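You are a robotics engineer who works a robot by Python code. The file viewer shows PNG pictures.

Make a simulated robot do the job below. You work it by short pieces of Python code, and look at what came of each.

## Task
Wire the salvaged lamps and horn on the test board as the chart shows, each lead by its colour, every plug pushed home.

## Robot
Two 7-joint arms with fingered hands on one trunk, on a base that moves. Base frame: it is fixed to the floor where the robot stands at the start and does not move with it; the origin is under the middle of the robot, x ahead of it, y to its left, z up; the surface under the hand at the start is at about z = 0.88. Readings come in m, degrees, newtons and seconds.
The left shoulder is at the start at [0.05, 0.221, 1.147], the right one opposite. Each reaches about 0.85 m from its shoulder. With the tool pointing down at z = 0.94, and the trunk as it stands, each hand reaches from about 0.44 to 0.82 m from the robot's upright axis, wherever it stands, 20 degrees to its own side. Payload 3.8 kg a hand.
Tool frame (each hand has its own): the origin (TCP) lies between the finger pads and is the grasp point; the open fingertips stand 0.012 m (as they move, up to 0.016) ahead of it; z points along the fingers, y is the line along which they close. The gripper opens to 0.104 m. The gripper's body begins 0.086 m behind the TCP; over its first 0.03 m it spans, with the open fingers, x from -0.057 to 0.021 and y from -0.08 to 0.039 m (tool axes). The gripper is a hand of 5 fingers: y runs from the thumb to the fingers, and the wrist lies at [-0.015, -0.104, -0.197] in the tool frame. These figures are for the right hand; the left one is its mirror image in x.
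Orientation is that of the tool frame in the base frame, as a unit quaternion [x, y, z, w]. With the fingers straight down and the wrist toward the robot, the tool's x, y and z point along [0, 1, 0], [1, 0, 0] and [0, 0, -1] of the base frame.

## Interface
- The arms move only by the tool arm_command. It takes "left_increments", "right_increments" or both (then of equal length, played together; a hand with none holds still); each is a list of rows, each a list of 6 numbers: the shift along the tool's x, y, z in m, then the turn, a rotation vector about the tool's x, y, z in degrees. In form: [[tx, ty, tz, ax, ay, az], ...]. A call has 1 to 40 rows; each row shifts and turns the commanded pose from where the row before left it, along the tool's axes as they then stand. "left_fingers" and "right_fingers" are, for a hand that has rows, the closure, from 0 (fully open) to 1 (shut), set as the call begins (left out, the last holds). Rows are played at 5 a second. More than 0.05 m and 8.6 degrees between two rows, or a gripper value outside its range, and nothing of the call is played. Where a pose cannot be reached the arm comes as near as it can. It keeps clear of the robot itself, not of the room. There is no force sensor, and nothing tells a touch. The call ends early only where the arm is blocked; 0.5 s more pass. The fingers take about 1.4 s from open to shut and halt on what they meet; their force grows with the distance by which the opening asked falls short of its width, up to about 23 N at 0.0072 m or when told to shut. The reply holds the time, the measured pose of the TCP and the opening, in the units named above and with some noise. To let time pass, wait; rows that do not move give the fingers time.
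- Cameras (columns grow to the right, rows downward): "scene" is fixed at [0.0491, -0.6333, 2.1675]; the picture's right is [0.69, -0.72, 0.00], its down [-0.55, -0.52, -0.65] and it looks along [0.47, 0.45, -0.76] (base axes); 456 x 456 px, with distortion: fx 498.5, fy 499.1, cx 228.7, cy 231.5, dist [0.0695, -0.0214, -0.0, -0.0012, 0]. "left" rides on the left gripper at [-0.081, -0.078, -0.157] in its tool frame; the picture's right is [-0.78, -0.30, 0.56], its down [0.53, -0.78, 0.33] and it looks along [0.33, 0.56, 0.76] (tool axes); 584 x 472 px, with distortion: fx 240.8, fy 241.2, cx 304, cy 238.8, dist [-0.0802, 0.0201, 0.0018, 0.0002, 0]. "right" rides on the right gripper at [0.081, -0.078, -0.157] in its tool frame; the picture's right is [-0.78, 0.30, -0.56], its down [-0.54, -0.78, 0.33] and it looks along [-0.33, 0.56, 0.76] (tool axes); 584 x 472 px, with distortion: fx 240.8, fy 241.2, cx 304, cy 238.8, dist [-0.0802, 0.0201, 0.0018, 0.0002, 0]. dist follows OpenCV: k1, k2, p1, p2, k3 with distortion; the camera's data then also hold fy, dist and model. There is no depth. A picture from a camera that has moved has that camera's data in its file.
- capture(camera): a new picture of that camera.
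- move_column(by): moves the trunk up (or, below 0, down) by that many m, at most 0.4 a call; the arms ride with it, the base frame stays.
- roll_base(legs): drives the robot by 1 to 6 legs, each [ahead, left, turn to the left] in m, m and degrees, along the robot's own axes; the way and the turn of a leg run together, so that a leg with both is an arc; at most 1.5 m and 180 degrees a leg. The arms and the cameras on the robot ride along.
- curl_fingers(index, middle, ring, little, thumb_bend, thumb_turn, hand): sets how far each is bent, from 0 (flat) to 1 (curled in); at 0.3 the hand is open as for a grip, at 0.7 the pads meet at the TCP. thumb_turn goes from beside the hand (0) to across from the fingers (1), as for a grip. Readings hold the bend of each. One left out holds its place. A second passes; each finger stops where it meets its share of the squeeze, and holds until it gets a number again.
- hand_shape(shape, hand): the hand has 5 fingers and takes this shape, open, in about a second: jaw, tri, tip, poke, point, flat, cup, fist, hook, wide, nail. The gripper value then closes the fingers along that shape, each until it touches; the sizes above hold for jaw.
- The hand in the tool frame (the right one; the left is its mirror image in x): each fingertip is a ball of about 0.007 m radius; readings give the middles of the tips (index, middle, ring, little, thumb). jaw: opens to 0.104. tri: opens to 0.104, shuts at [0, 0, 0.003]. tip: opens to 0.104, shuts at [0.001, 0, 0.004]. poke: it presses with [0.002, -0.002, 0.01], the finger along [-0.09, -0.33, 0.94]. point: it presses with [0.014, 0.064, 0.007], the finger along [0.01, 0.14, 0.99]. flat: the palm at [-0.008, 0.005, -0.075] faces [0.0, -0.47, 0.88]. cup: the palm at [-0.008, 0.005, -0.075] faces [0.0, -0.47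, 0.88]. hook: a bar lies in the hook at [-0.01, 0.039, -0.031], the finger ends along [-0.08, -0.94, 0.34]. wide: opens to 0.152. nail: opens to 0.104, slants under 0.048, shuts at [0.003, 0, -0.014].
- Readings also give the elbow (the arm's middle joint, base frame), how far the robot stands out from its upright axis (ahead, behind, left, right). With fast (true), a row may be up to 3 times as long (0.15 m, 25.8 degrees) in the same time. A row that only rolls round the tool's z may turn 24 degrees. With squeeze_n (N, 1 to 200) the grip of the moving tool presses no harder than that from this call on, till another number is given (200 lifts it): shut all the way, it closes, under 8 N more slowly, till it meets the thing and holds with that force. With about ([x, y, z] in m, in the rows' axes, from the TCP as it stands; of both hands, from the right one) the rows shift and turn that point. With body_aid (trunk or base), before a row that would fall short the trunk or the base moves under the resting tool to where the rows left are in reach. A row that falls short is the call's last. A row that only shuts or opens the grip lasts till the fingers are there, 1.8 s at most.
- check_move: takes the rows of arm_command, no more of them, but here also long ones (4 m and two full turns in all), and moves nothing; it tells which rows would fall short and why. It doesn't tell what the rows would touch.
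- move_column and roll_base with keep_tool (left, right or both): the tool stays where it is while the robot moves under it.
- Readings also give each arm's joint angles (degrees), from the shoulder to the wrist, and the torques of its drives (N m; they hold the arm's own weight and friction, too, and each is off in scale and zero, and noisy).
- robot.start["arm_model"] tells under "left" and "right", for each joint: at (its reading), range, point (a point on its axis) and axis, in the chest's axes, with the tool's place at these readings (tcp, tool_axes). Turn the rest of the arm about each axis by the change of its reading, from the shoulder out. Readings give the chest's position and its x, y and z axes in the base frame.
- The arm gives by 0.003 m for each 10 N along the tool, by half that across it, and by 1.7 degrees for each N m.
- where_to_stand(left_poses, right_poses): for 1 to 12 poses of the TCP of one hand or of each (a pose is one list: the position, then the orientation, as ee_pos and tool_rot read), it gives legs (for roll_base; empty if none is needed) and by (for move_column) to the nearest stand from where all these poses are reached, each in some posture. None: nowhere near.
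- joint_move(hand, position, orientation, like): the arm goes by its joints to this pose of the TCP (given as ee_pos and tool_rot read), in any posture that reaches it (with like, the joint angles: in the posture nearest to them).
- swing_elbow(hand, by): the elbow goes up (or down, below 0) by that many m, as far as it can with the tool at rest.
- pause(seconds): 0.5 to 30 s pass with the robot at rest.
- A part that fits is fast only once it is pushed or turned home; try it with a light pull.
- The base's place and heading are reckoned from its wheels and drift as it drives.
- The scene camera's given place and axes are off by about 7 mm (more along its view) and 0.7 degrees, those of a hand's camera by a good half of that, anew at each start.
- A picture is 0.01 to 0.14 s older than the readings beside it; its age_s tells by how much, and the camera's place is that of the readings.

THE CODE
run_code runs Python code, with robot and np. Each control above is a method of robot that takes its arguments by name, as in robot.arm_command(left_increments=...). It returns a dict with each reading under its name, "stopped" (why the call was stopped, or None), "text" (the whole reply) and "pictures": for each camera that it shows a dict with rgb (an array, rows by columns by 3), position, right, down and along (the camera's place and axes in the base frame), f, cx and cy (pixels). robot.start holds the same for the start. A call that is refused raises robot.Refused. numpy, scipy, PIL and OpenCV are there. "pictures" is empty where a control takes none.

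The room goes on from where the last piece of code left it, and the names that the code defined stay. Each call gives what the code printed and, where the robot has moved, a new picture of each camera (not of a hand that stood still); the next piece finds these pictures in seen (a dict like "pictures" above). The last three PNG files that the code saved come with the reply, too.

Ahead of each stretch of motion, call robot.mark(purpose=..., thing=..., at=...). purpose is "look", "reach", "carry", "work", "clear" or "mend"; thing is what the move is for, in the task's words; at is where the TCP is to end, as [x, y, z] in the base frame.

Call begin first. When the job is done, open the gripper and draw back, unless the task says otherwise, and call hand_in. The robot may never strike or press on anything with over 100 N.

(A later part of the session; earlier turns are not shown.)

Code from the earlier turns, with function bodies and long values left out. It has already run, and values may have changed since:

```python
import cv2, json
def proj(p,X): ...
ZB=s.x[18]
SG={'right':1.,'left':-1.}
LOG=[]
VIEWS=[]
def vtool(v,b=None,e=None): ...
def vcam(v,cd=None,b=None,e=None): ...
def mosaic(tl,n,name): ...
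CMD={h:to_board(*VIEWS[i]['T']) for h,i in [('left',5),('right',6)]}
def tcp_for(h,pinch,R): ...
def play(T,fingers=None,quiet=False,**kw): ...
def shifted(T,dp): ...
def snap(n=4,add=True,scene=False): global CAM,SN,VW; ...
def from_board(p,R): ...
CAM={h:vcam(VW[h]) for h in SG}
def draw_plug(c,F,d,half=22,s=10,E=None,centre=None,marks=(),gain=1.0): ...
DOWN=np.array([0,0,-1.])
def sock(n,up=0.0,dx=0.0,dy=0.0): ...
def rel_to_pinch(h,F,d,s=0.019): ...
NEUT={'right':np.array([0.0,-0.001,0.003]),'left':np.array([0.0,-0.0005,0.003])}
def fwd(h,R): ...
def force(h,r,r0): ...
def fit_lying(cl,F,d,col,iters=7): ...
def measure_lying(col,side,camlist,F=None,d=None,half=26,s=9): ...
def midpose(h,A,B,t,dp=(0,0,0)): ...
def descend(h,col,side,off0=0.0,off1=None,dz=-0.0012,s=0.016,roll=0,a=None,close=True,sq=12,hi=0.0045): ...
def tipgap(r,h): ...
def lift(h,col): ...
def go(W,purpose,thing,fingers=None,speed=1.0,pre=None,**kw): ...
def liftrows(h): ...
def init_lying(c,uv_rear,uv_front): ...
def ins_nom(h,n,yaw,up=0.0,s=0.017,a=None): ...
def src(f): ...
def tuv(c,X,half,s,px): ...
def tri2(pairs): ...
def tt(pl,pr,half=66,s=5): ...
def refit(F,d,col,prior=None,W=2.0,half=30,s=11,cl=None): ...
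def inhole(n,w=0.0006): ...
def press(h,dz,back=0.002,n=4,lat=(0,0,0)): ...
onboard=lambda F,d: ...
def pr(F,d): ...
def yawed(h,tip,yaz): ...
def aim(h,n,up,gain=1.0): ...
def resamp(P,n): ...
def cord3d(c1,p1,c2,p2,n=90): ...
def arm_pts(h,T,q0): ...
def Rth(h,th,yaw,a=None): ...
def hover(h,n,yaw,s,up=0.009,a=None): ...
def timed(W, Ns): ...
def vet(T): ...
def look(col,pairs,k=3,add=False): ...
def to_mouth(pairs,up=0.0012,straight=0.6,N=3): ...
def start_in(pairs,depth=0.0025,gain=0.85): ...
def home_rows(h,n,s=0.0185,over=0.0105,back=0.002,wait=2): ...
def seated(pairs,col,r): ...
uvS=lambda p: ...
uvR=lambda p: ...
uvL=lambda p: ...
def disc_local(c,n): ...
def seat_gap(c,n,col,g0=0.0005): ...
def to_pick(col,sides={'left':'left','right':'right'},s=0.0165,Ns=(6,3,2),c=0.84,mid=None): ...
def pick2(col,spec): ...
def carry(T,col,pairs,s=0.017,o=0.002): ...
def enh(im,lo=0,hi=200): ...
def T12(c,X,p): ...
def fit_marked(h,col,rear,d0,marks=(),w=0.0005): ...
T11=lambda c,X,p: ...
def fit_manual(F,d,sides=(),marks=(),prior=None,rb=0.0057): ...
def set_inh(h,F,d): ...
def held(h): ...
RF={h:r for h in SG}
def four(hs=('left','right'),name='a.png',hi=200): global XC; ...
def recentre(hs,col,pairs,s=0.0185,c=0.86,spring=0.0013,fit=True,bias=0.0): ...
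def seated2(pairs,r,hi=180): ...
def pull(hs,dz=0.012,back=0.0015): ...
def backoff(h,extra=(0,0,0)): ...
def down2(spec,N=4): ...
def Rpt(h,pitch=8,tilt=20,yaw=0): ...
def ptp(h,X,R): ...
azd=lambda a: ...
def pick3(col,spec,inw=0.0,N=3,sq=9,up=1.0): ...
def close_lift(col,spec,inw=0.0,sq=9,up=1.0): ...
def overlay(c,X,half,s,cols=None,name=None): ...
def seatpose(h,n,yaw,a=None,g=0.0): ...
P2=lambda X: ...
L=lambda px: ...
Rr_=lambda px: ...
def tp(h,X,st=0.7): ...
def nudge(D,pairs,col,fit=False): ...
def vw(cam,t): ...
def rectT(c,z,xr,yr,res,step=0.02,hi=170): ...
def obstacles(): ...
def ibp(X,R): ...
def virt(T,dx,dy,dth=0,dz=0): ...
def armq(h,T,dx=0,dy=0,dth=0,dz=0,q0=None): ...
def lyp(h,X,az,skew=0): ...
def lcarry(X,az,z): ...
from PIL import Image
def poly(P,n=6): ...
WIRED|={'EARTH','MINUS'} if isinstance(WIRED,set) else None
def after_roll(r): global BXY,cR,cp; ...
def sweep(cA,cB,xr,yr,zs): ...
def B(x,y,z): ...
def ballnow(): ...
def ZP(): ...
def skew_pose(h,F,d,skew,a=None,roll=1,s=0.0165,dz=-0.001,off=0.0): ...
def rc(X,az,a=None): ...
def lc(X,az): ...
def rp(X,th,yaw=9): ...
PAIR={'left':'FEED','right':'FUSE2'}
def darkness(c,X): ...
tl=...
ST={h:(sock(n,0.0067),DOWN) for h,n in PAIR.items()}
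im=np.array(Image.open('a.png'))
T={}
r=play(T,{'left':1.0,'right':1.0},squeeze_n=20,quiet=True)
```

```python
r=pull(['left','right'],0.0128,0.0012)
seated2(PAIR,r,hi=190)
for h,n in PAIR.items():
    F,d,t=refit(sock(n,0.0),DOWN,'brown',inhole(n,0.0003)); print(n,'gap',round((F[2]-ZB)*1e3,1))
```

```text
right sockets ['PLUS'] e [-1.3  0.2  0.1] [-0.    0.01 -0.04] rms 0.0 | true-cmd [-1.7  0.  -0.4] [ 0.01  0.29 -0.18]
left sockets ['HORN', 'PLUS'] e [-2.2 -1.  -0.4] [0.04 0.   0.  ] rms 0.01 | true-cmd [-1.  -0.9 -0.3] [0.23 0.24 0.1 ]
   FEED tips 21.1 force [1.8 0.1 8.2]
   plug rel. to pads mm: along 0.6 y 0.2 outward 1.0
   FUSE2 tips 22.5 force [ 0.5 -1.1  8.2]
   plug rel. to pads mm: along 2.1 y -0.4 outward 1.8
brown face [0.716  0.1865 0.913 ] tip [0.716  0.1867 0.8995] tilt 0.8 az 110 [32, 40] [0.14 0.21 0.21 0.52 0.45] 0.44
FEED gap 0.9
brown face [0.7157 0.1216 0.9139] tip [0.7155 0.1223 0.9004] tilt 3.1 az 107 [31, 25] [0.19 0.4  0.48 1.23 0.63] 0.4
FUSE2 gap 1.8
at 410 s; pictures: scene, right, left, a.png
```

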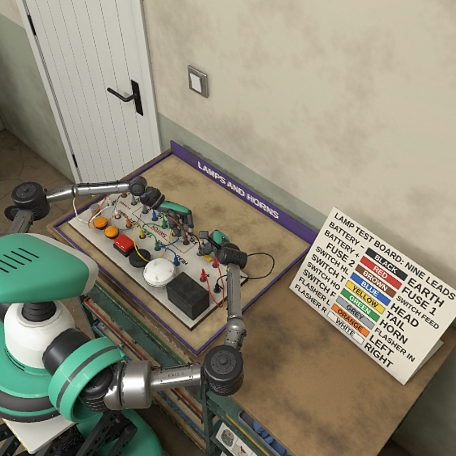

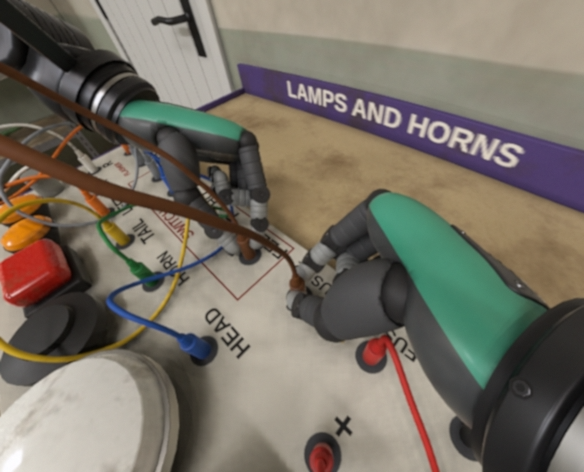

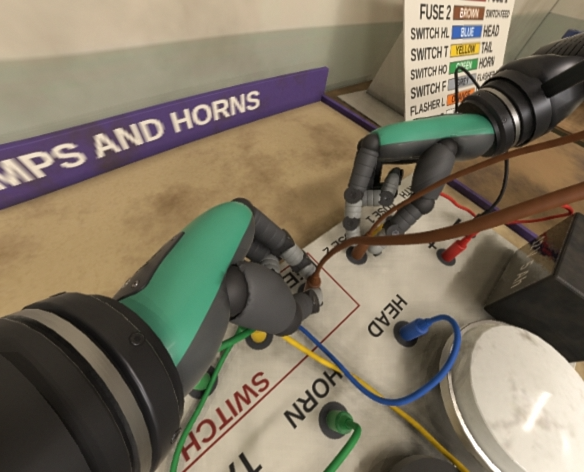

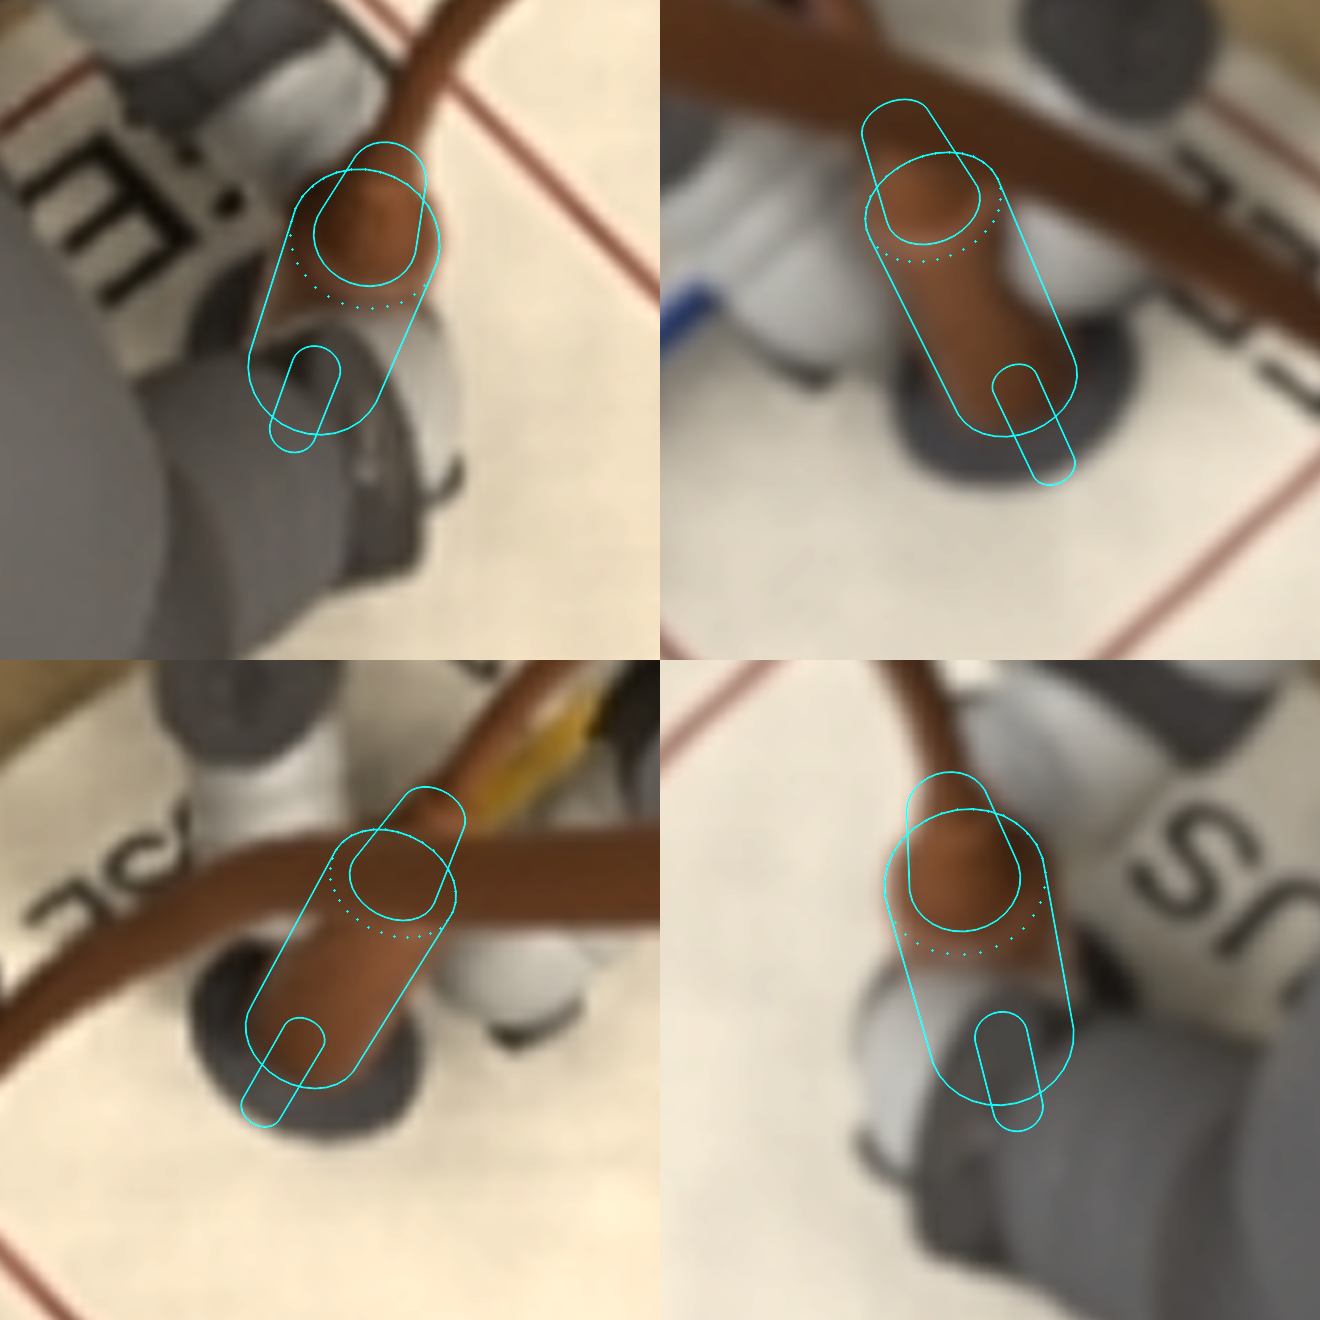

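```python
WIRED|={'FEED','FUSE2'}
bl=backoff('left'); br=backoff('right')
Wl=[bl[1],bl[2],tcp_for('left',(0.745,0.25,1.035),Rth('left',86,22))]
Wr=[br[1],br[2],tcp_for('right',(0.745,0.06,1.035),Rth('right',86,22))]
T=timed({'left':Wl,'right':Wr},[2,2,3])
T={h:[T[h][0],shifted(T[h][0],[0,0,-0.002]),shifted(T[h][0],[0,0,-0.002])]+T[h][1:] for h in T}
if vet(T):
    robot.mark(purpose='clear',thing='brown lead',at=[float(x) for x in from_board(*T['left'][-1])[0]])
    r=play(T,{'left':0.85,'right':0.85}); snap(n=6,add=False,scene=True)
    Image.fromarray(enh(SN['right']['rgb'],hi=210)).resize((1168,944),Image.LANCZOS).save('r.png')
    Image.fromarray(SN['left']['rgb'].astype(np.uint8)).resize((1168,944),Image.LANCZOS).save('l.png')
    mosaic([enh(draw_plug(CAM[c_],sock(n),DOWN,26,12),hi=200) for n in ('FEED','FUSE2') for c_ in ('left','right')],2,'a.png')
    KEEP1=dict(CAM)
```

```text
left max step 0.031 1.9 [(-9, 'cord yellow', 'thumb', 0), (-7, 'cord blue', 'ring', 0), (-1, 'plug FEED', 'thumb', 0), (0, 'cord green', 'thumb', 2)]
right max step 0.03 1.5 [(-3, 'plug FUSE2', 'thumb', 0), (5, 'cord black', 'palm', 2), (6, 'fuse', 'thumb', 0), (9, 'cord red', 'thumb', 2)]
hands (0.043, 0, 'index', 'index')
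in reach
t 412.8 stopped None chest [0.1658, 0.1432, 1.0654]
right pos [0.7488 0.0583 1.0395] err mm [0.8 0.4 0.6] deg 0.1 open 0.018 q [116, 47, -85, 80, -61, 59, -158] elbow [0.42, -0.27, 1.1] tips [0.0005, 0.0148, 0.004] [-0.001, -0.015, 0.0038]
left pos [0.7488 0.2528 1.0391] err mm [0.8 0.7 0.2] deg 0.4 open 0.0141 q [114, 46, -83, 79, 119, -60, 21] elbow [0.42, 0.56, 1.1] tips [-0.0011, 0.0134, 0.004] [-0.0004, -0.0166, 0.0032]
right sockets ['FEED', 'FUSE2', 'FUSE1', 'EARTH', 'PLUS'] e [-2.   0.5 -0.6] [-0.16  0.13  0.15] rms 0.08 | true-cmd [-0.9  0.6  0.2] [-0.16  0.12  0.07]
left sockets ['HL', 'FEED', 'FUSE2', 'FUSE1', 'TAIL', 'HORN', 'PLUS', 'MINUS'] e [-1.4 -0.4  0.1] [0.15 0.11 0.01] rms 0.07 | true-cmd [-1.3 -0.2  0. ] [0.29 0.16 0.31]
at 413 s; pictures: scene, right, left, r.png, l.png, a.png
```

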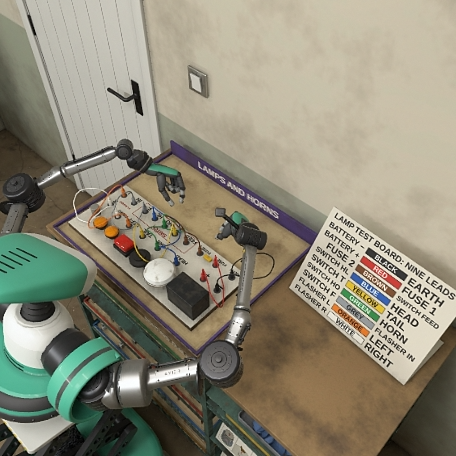

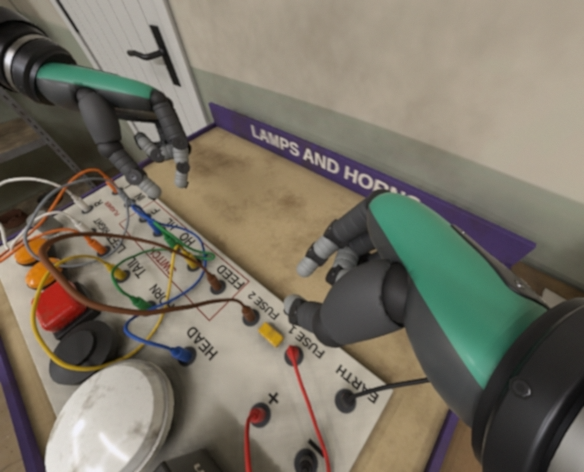

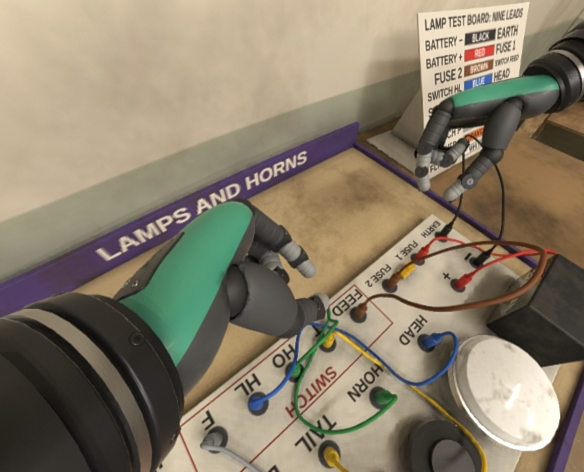

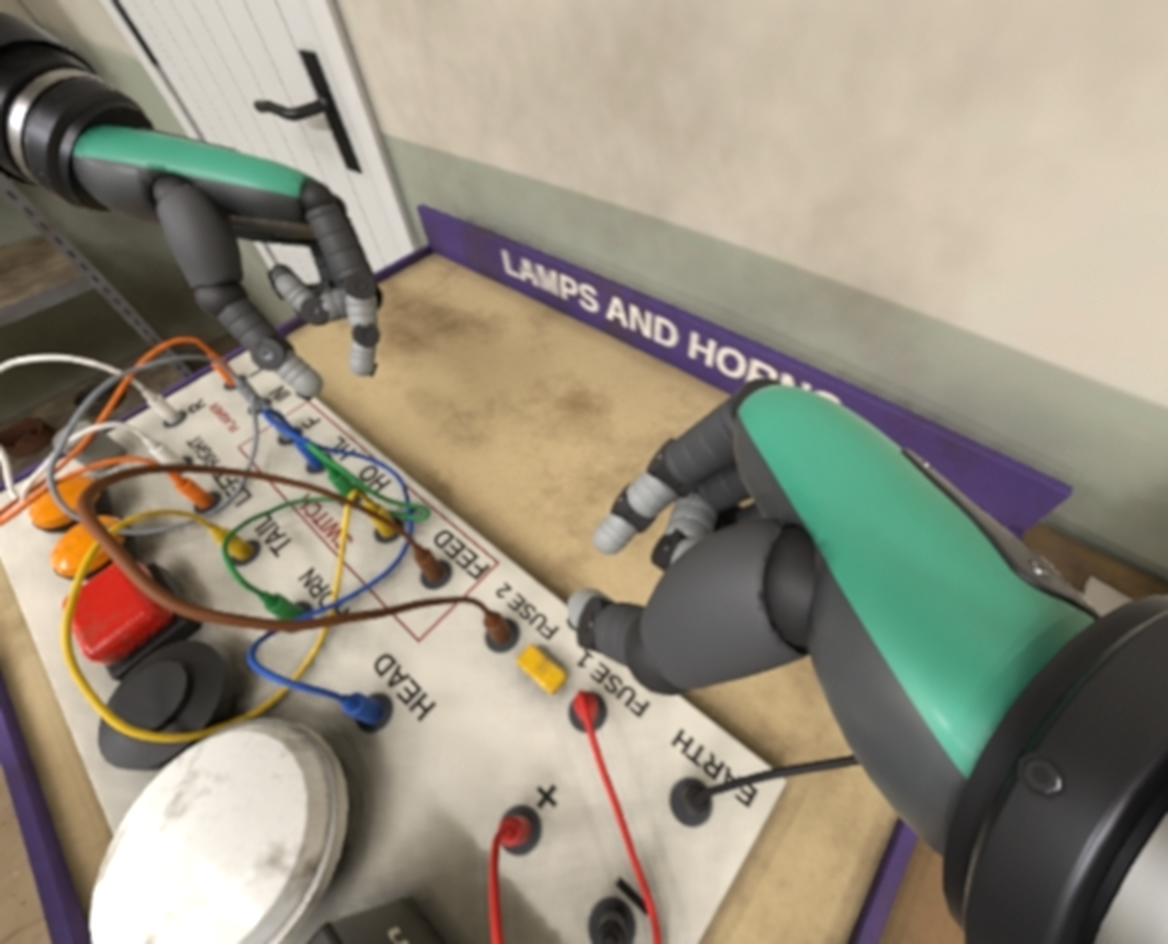

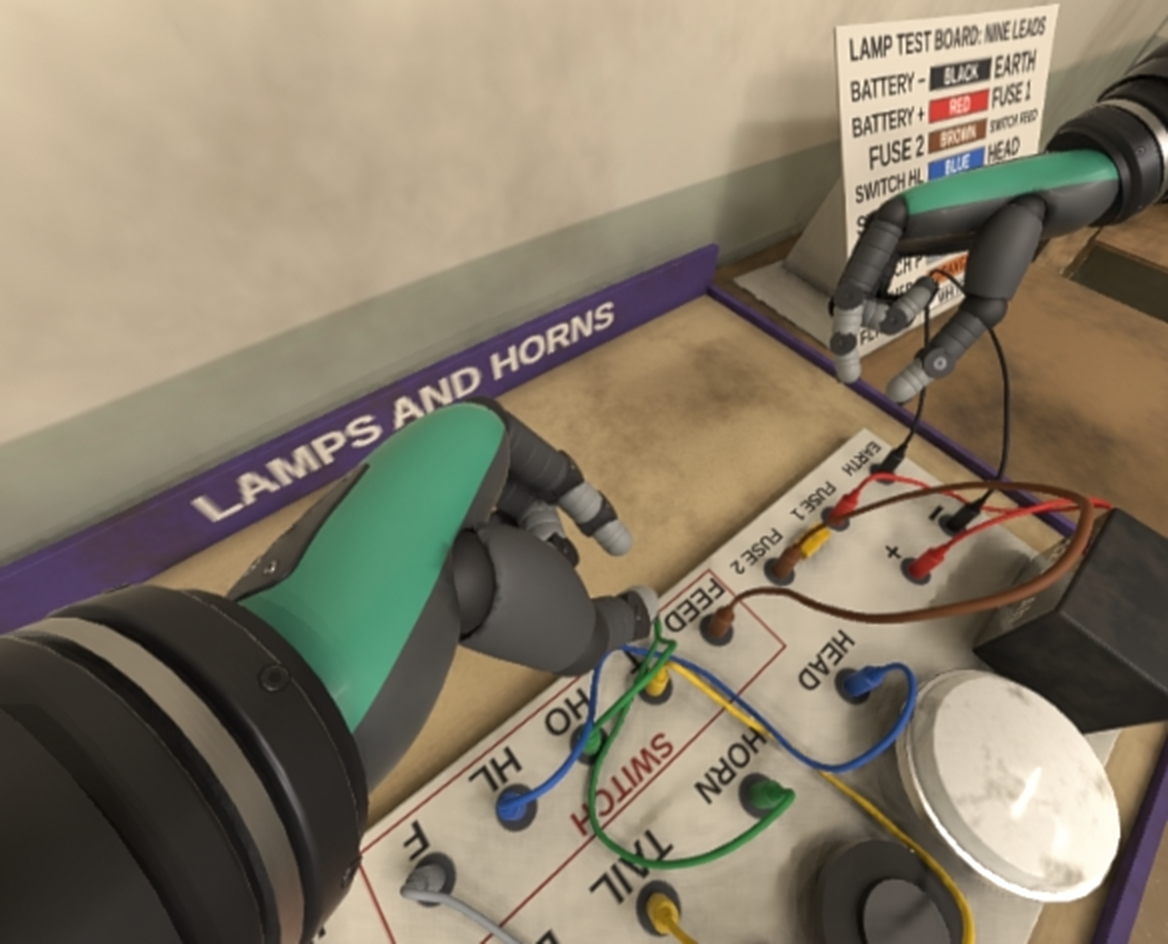

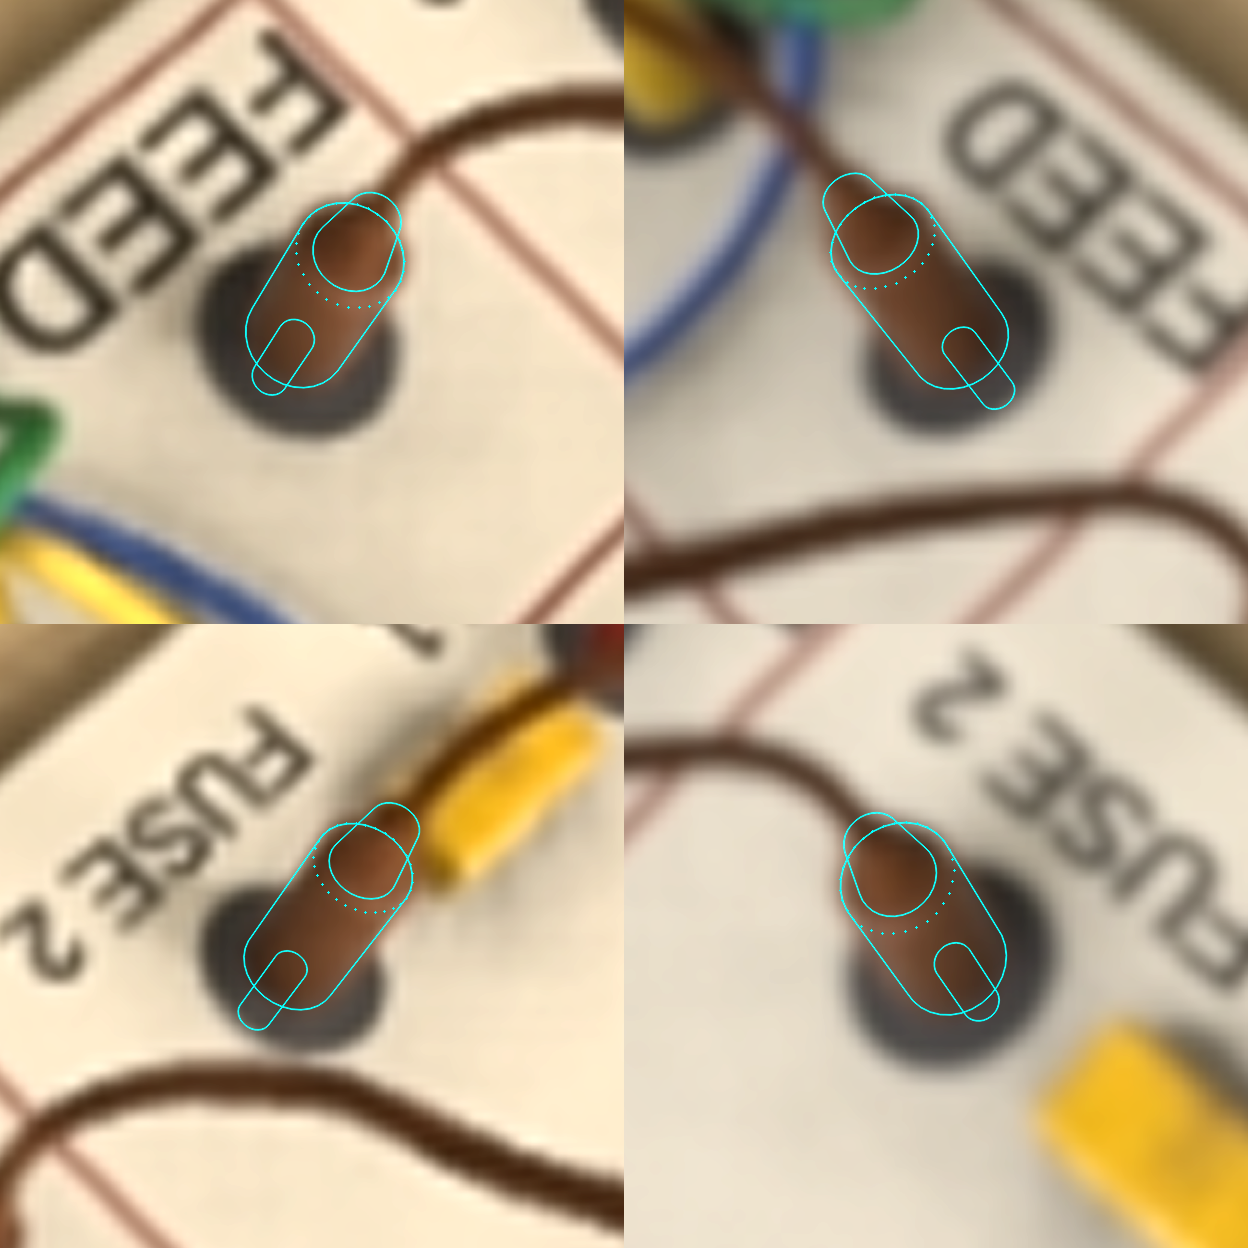

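```python
Wl=[tcp_for('left',(0.73,0.36,1.10),Rth('left',86,16)),tcp_for('left',(0.66,0.55,1.12),Rth('left',86,8))]
Wr=[tcp_for('right',(0.72,0.0,1.10),Rth('right',86,16)),tcp_for('right',(0.62,-0.13,1.13),Rth('right',86,8))]
T=timed({'left':Wl,'right':Wr},[4,7])
if vet(T):
    robot.mark(purpose='clear',thing='finished test board',at=[float(x) for x in from_board(*T['left'][-1])[0]])
    r=play(T,{'left':0.0,'right':0.0}); snap(n=10,add=False,scene=True)
    Image.fromarray(enh(SN['right']['rgb'],hi=210)).resize((1168,944),Image.LANCZOS).save('r.png')
    Image.fromarray(SN['left']['rgb'].astype(np.uint8)).resize((1168,944),Image.LANCZOS).save('l.png')
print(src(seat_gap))
```

```text
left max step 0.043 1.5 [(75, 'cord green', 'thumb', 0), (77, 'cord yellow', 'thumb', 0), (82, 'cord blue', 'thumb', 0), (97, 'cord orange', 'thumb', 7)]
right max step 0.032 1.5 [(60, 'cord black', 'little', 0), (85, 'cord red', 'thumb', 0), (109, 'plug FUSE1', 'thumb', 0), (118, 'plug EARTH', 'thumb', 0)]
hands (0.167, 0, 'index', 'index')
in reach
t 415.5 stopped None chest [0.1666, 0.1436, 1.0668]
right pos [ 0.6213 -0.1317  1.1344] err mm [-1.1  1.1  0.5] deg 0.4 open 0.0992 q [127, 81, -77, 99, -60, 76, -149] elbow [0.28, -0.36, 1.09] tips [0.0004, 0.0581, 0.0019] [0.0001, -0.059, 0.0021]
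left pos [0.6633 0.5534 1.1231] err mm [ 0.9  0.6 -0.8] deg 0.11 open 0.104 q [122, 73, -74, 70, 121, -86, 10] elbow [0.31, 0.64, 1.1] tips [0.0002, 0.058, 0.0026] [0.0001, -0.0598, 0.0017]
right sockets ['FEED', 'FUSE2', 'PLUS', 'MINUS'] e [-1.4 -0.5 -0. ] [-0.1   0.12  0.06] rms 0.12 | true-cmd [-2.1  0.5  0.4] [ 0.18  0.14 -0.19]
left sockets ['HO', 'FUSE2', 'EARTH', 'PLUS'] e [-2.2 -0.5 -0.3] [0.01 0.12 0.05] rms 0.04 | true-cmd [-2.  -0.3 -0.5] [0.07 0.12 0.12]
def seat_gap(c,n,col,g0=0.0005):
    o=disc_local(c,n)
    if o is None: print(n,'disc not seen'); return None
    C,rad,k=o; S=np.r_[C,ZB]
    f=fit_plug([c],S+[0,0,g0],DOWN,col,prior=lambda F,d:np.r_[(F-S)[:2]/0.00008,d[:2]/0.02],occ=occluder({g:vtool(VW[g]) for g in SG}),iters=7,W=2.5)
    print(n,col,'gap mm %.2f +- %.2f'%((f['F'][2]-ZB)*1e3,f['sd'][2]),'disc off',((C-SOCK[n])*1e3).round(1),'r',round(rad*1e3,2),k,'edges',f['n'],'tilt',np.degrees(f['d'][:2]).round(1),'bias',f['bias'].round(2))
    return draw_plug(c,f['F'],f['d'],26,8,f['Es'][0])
at 415 s; pictures: scene, right, left, r.png, l.png
```

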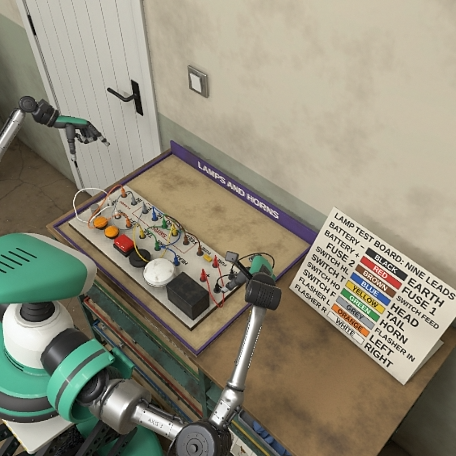

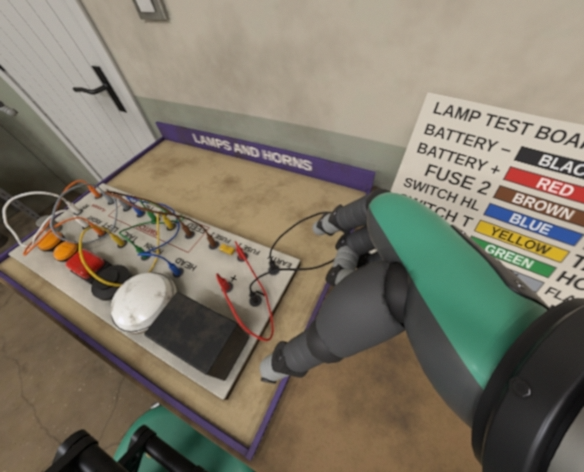

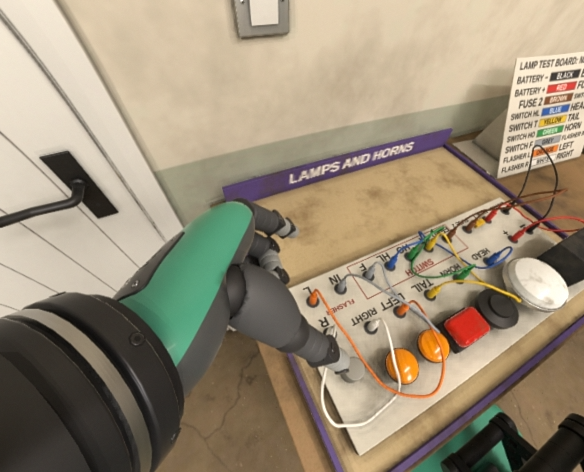

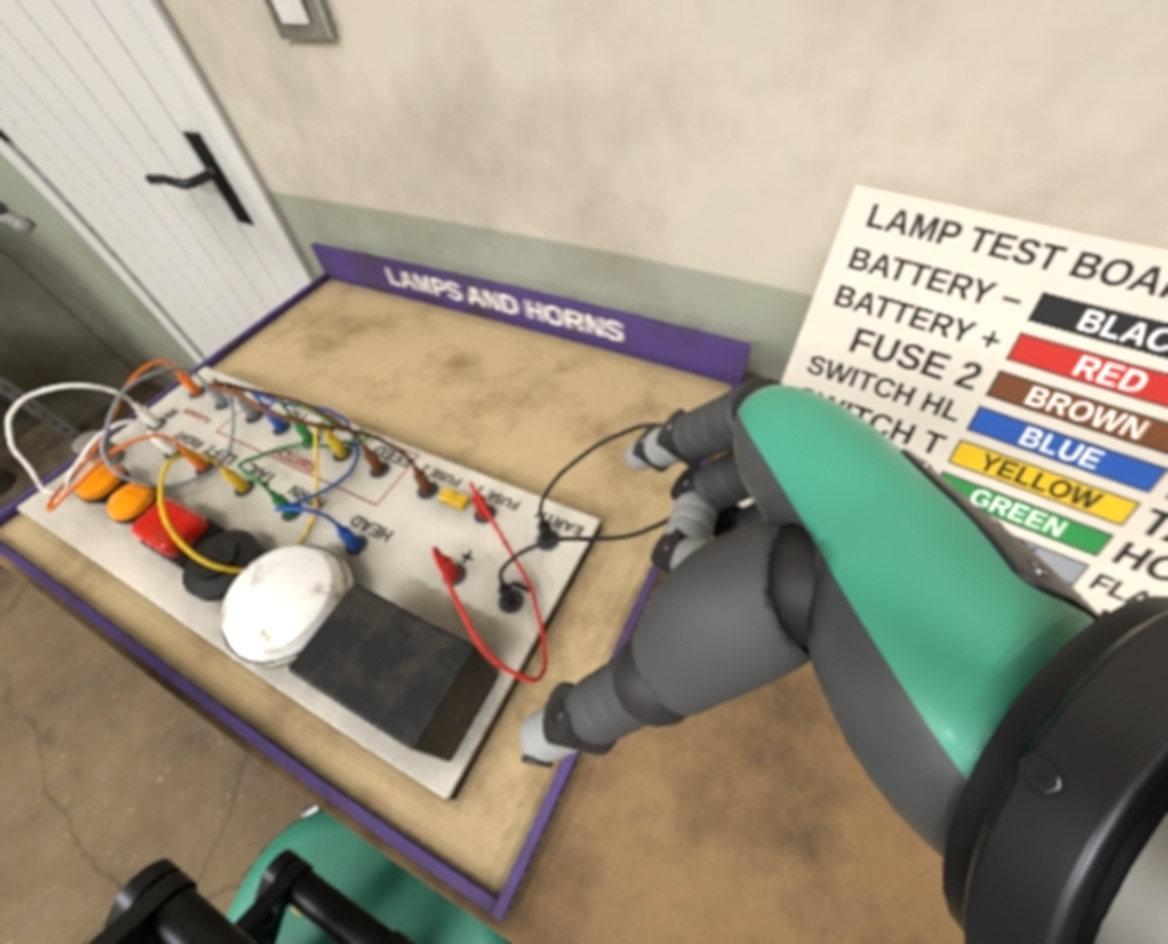

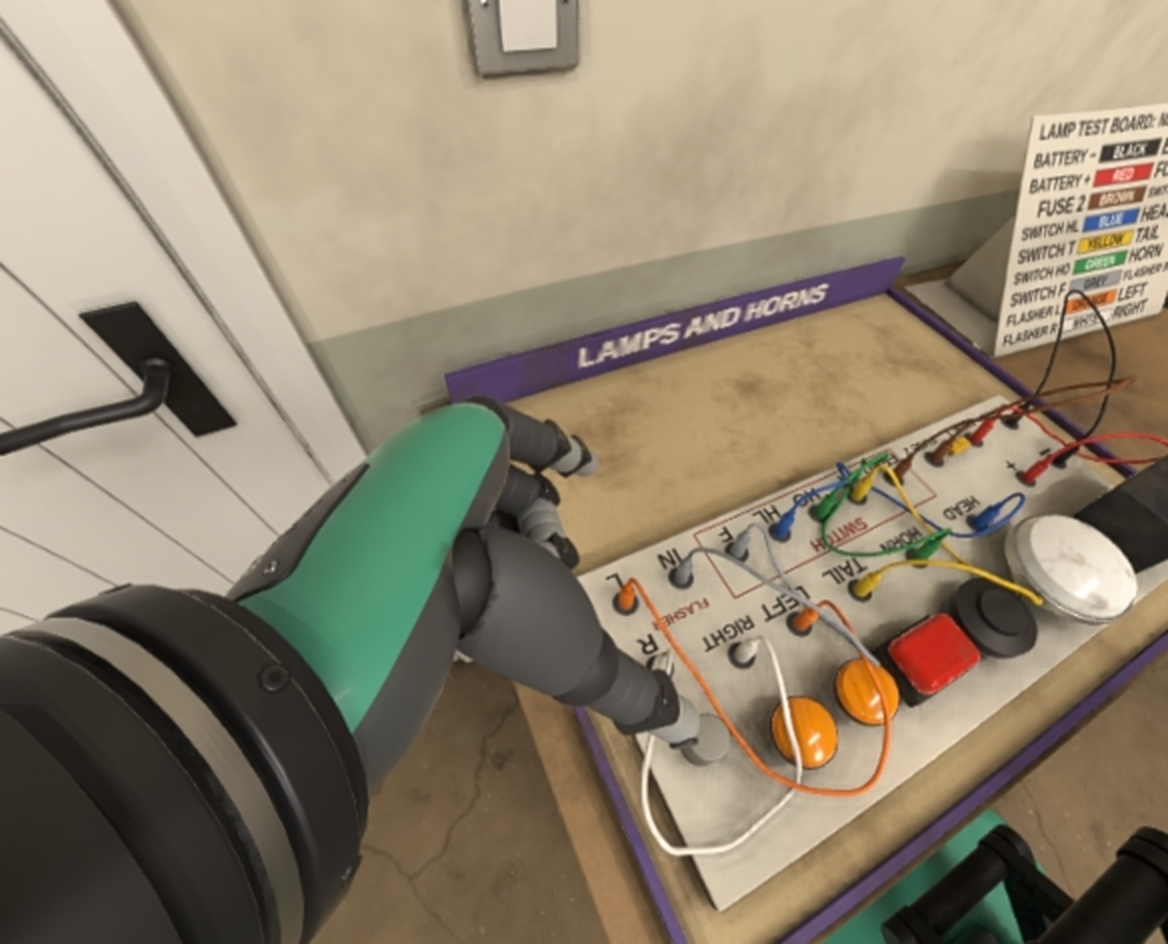

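```python
COL={'L':'orange','LEFT':'orange','R':'white','RIGHT':'white','F':'grey','IN':'grey','HL':'blue','HEAD':'blue','HO':'green','HORN':'green','T':'yellow','TAIL':'yellow','FEED':'brown','FUSE2':'brown','FUSE1':'red','PLUS':'red','EARTH':'black','MINUS':'black'}
def lab(im,t):
    im=np.ascontiguousarray(im); cv2.putText(im,t,(4,16),0,0.55,(255,0,255),2); return im
def cell(c,n,hi,tag):
    dist=np.linalg.norm(np.array(c['position'])-sock(n)); half=int(np.clip(round(0.028*241/dist),12,28)); im=enh(draw_plug(c,sock(n,0.0003),DOWN,half,12),hi=hi)
    return lab(cv2.resize(im,(260,260),interpolation=cv2.INTER_AREA),n+' '+tag)
A=['L','R','IN','F','RIGHT','LEFT','HL','TAIL','HO']; B2=['T','HORN','HEAD','FEED','FUSE2','FUSE1','PLUS','EARTH','MINUS']
for nm,S_ in (('a.png',A),('b.png',B2)):
    tl=[]
    for n in S_: tl+=[cell(CAM['left'] if n in A else KEEP1['left'],n,240,'l'),cell(KEEP1['right'],n,210,'r')]
    mosaic(tl,6,nm)
for n in COL:
    for tag,c in (('l',CAM['left']),('l1',KEEP1['left']),('r1',KEEP1['right'])):
        uv=proj(c,sock(n)); dist=np.linalg.norm(np.array(c['position'])-sock(n))
        if 25<uv[0]<560 and 25<uv[1]<450 and dist<0.5:
            try: print(tag,end=' '); seat_gap(c,n,COL[n])
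            except Exception as e: print(n,'fit failed')
```

```text
l L orange gap mm 0.50 +- 20.00 disc off [0.2 0.1] r 11.12 51 edges [0] tilt [0. 0.] bias [0.]
l LEFT orange gap mm 1.68 +- 0.57 disc off [0.1 0.3] r 10.86 50 edges [52] tilt [ 1. -0.] bias [0.31]
r1 LEFT orange gap mm 0.64 +- 0.48 disc off [ 0.1 -0.2] r 10.4 40 edges [46] tilt [0.1 1.6] bias [-0.09]
l R disc not seen
l RIGHT white gap mm -0.32 +- 1.48 disc off [0.2 0.2] r 10.97 49 edges [44] tilt [ 6.1 -0. ] bias [0.13]
l F grey gap mm -9.87 +- 0.73 disc off [-0.3  0.4] r 10.88 29 edges [45] tilt [0.4 0.2] bias [0.29]
l1 F grey gap mm 3.27 +- 1.17 disc off [-0.2 -0.4] r 10.87 37 edges [25] tilt [0.7 1.2] bias [0.79]
r1 F grey gap mm -1.80 +- 1.27 disc off [-0.4 -0.9] r 10.53 35 edges [10] tilt [ 2.2 -0. ] bias [0.65]
l IN grey gap mm -11.99 +- 0.82 disc off [0.1 0. ] r 11.07 51 edges [48] tilt [0.9 0.4] bias [0.23]
l HL blue gap mm 1.98 +- 0.66 disc off [-0.3  0.5] r 10.7 50 edges [51] tilt [ 0.3 -3.4] bias [0.12]
l1 HL blue gap mm 5.45 +- 1.59 disc off [-0.2 -0.1] r 11.09 42 edges [48] tilt [ 0.2 -0.1] bias [0.57]
r1 HL blue gap mm -2.01 +- 0.51 disc off [-0.1 -0.3] r 10.84 32 edges [45] tilt [2. 0.] bias [-1.29]
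l1 HEAD blue gap mm 1.65 +- 0.46 disc off [-0.2  0. ] r 11.02 50 edges [53] tilt [ 0.7 -0.6] bias [0.44]
r1 HEAD blue gap mm 1.53 +- 0.50 disc off [-0.1  0. ] r 10.84 49 edges [54] tilt [0.1 1.3] bias [0.56]
l1 HO green gap mm -9.66 +- 2.25 disc off [-0.  0.] r 11.05 42 edges [35] tilt [-3.   6.6] bias [-0.37]
r1 HO green gap mm 9.50 +- 0.54 disc off [0.2 0.9] r 11.57 21 edges [49] tilt [-2. 15.] bias [0.82]
l1 HORN green gap mm 1.99 +- 0.80 disc off [-0.3  0. ] r 11.11 44 edges [46] tilt [ 3.2 -0.3] bias [0.53]
r1 HORN green gap mm 3.85 +- 0.63 disc off [-0.  -0.4] r 10.82 34 edges [52] tilt [-1.   6.6] bias [-0.09]
l1 T yellow gap mm -6.23 +- 1.04 disc off [-0.4 -0. ] r 10.93 33 edges [52] tilt [ 5.5 -1. ] bias [-0.79]
r1 T yellow gap mm -0.09 +- 0.62 disc off [-0.3 -0.2] r 10.79 43 edges [45] tilt [-2.7 -0.4] bias [0.32]
l TAIL yellow gap mm 0.94 +- 0.54 disc off [0.1 0.2] r 10.86 51 edges [53] tilt [ 0.8 -2.1] bias [0.34]
r1 TAIL yellow gap mm 0.62 +- 0.42 disc off [ 0.1 -0.5] r 10.45 39 edges [47] tilt [-0.3 -0.7] bias [0.05]
l1 FEED brown gap mm 2.20 +- 0.61 disc off [-0.2 -0.1] r 11.08 50 edges [51] tilt [-0. -2.] bias [0.4]
r1 FEED brown gap mm 1.64 +- 0.45 disc off [-0.3 -0.2] r 10.76 50 edges [51] tilt [-0.4  1.8] bias [0.02]
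l1 FUSE2 brown gap mm 0.94 +- 0.46 disc off [-0.2 -0.2] r 11.07 44 edges [54] tilt [ 0.6 -0.5] bias [0.16]
r1 FUSE2 brown gap mm 2.30 +- 0.65 disc off [-0.2  0.1] r 10.9 50 edges [52] tilt [0.7 2.8] bias [0.37]
l1 FUSE1 red gap mm 0.84 +- 0.60 disc off [-0.2  0. ] r 11.12 47 edges [46] tilt [ 0.4 -1.8] bias [0.02]
r1 FUSE1 red gap mm 4.16 +- 1.53 disc off [-0.4 -0. ] r 10.94 44 edges [47] tilt [0.4 1.8] bias [0.66]
l1 PLUS red gap mm 0.65 +- 0.59 disc off [-0.2  0.1] r 10.89 50 edges [46] tilt [-0.2 -1.1] bias [0.1]
r1 PLUS red gap mm 2.88 +- 1.13 disc off [-0.2 -0.1] r 10.9 48 edges [52] tilt [ 1.6 -0.3] bias [0.47]
l1 EARTH black gap mm -0.06 +- 0.60 disc off [-0.3  0.2] r 11.12 39 edges [38] tilt [-0.8  0.1] bias [0.1]
r1 EARTH black gap mm 37.41 +- 1.11 disc off [-0.1 -0.1] r 11.05 47 edges [45] tilt [ 4.3 -7. ] bias [-0.57]
l1 MINUS black gap mm -5.85 +- 0.62 disc off [-0.6  0.1] r 11.12 47 edges [41] tilt [ 0.1 12.5] bias [0.26]
at 415 s; pictures: a.png, b.png
```

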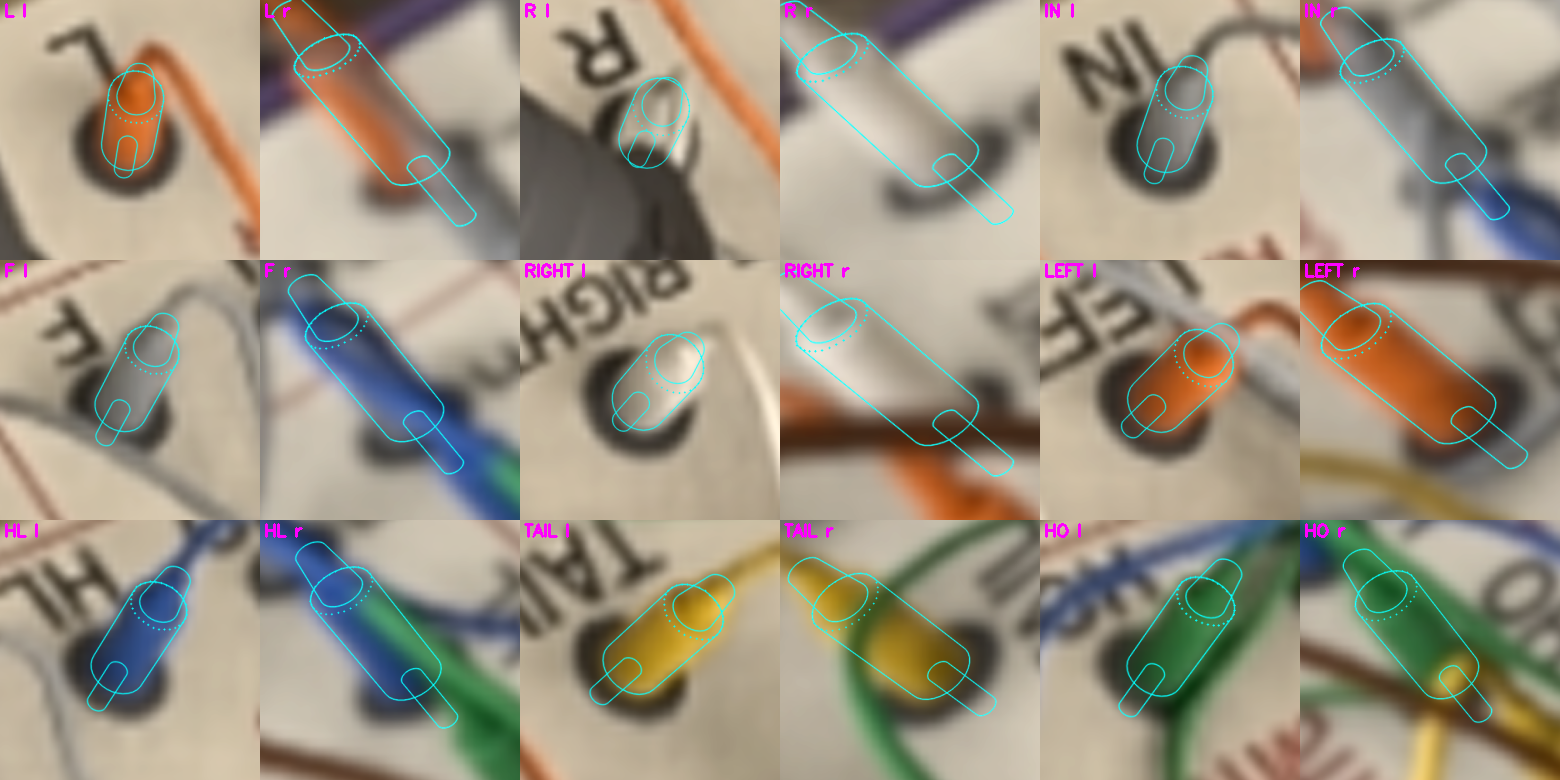

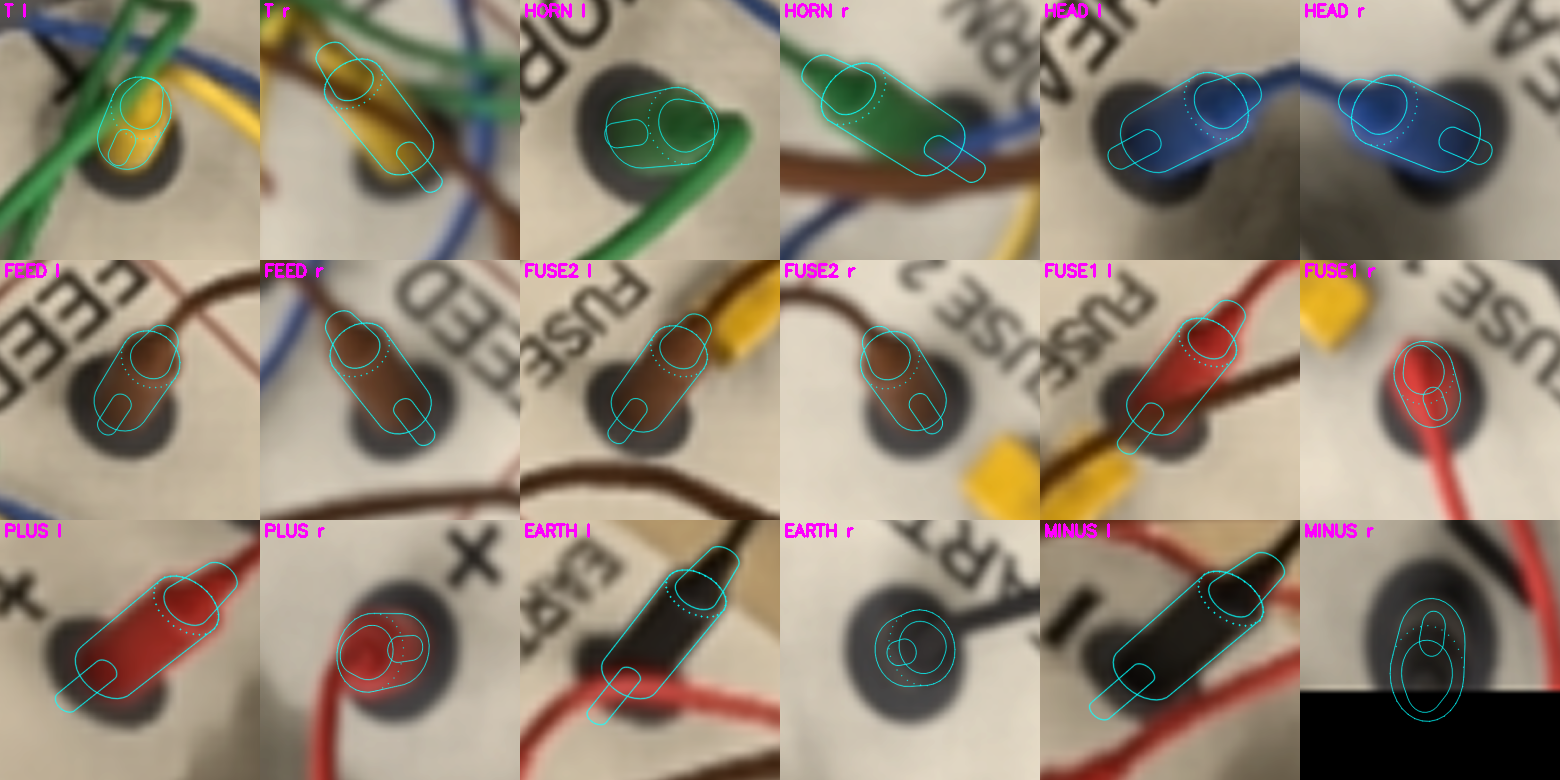

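```python
cand=[]
for i,v in enumerate(VIEWS):
    try: t=v['rr']['clock']; c=vcam(v)
    except Exception as e: continue
    X=sock('L',0.012); uv=proj(c,X); dv=np.array(c['position'])-X; dist=np.linalg.norm(dv); sens=np.linalg.norm(dv[:2])/dist*241/dist/1000
    if 30<uv[0]<555 and 30<uv[1]<445 and dv@np.array(c['along'])<0:
        px=c['rgb'][int(uv[1]),int(uv[0])].astype(float)
        if px[0]>1.5*px[1] and px[0]>2.2*px[2] and px[0]>110: cand.append((round(sens,2),i,v['cam'],t,round(dist,2)))
cand.sort(reverse=True); print(cand[:12])
tl=[]
for s_,i,cm,t,dist in cand[:4]:
    c=vcam(VIEWS[i]); half=int(np.clip(round(0.030*241/dist),14,40))
    tl.append(lab(cv2.resize(enh(draw_plug(c,sock('L',0.0003),DOWN,half,12),hi=220),(390,390),interpolation=cv2.INTER_AREA),'L %s t%.0f'%(cm,t)))
for n,c in (('L',CAM['left']),('L',CAM['right']),('HO',CAM['left']),('HO',CAM['right']),('HORN',CAM['left']),('HORN',CAM['right']),('HL',CAM['left']),('HL',CAM['right'])):
    dist=np.linalg.norm(np.array(c['position'])-sock(n)); half=int(np.clip(round(0.030*241/dist),10,40))
    tl.append(lab(cv2.resize(enh(draw_plug(c,sock(n,0.0003),DOWN,half,16),hi=220),(390,390),interpolation=cv2.INTER_AREA),n+' now'))
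mosaic(tl,4,'a.png')
```

```text
[(np.float64(0.45), 76, 'right', 283.2, np.float64(0.49)), (np.float64(0.41), 68, 'right', 209.0, np.float64(0.55)), (np.float64(0.36), 88, 'right', 332.5, np.float64(0.63)), (np.float64(0.29), 65, 'left', 178.6, np.float64(0.22)), (np.float64(0.24), 61, 'left', 167.0, np.float64(0.3))]
at 415 s; pictures: a.png
```

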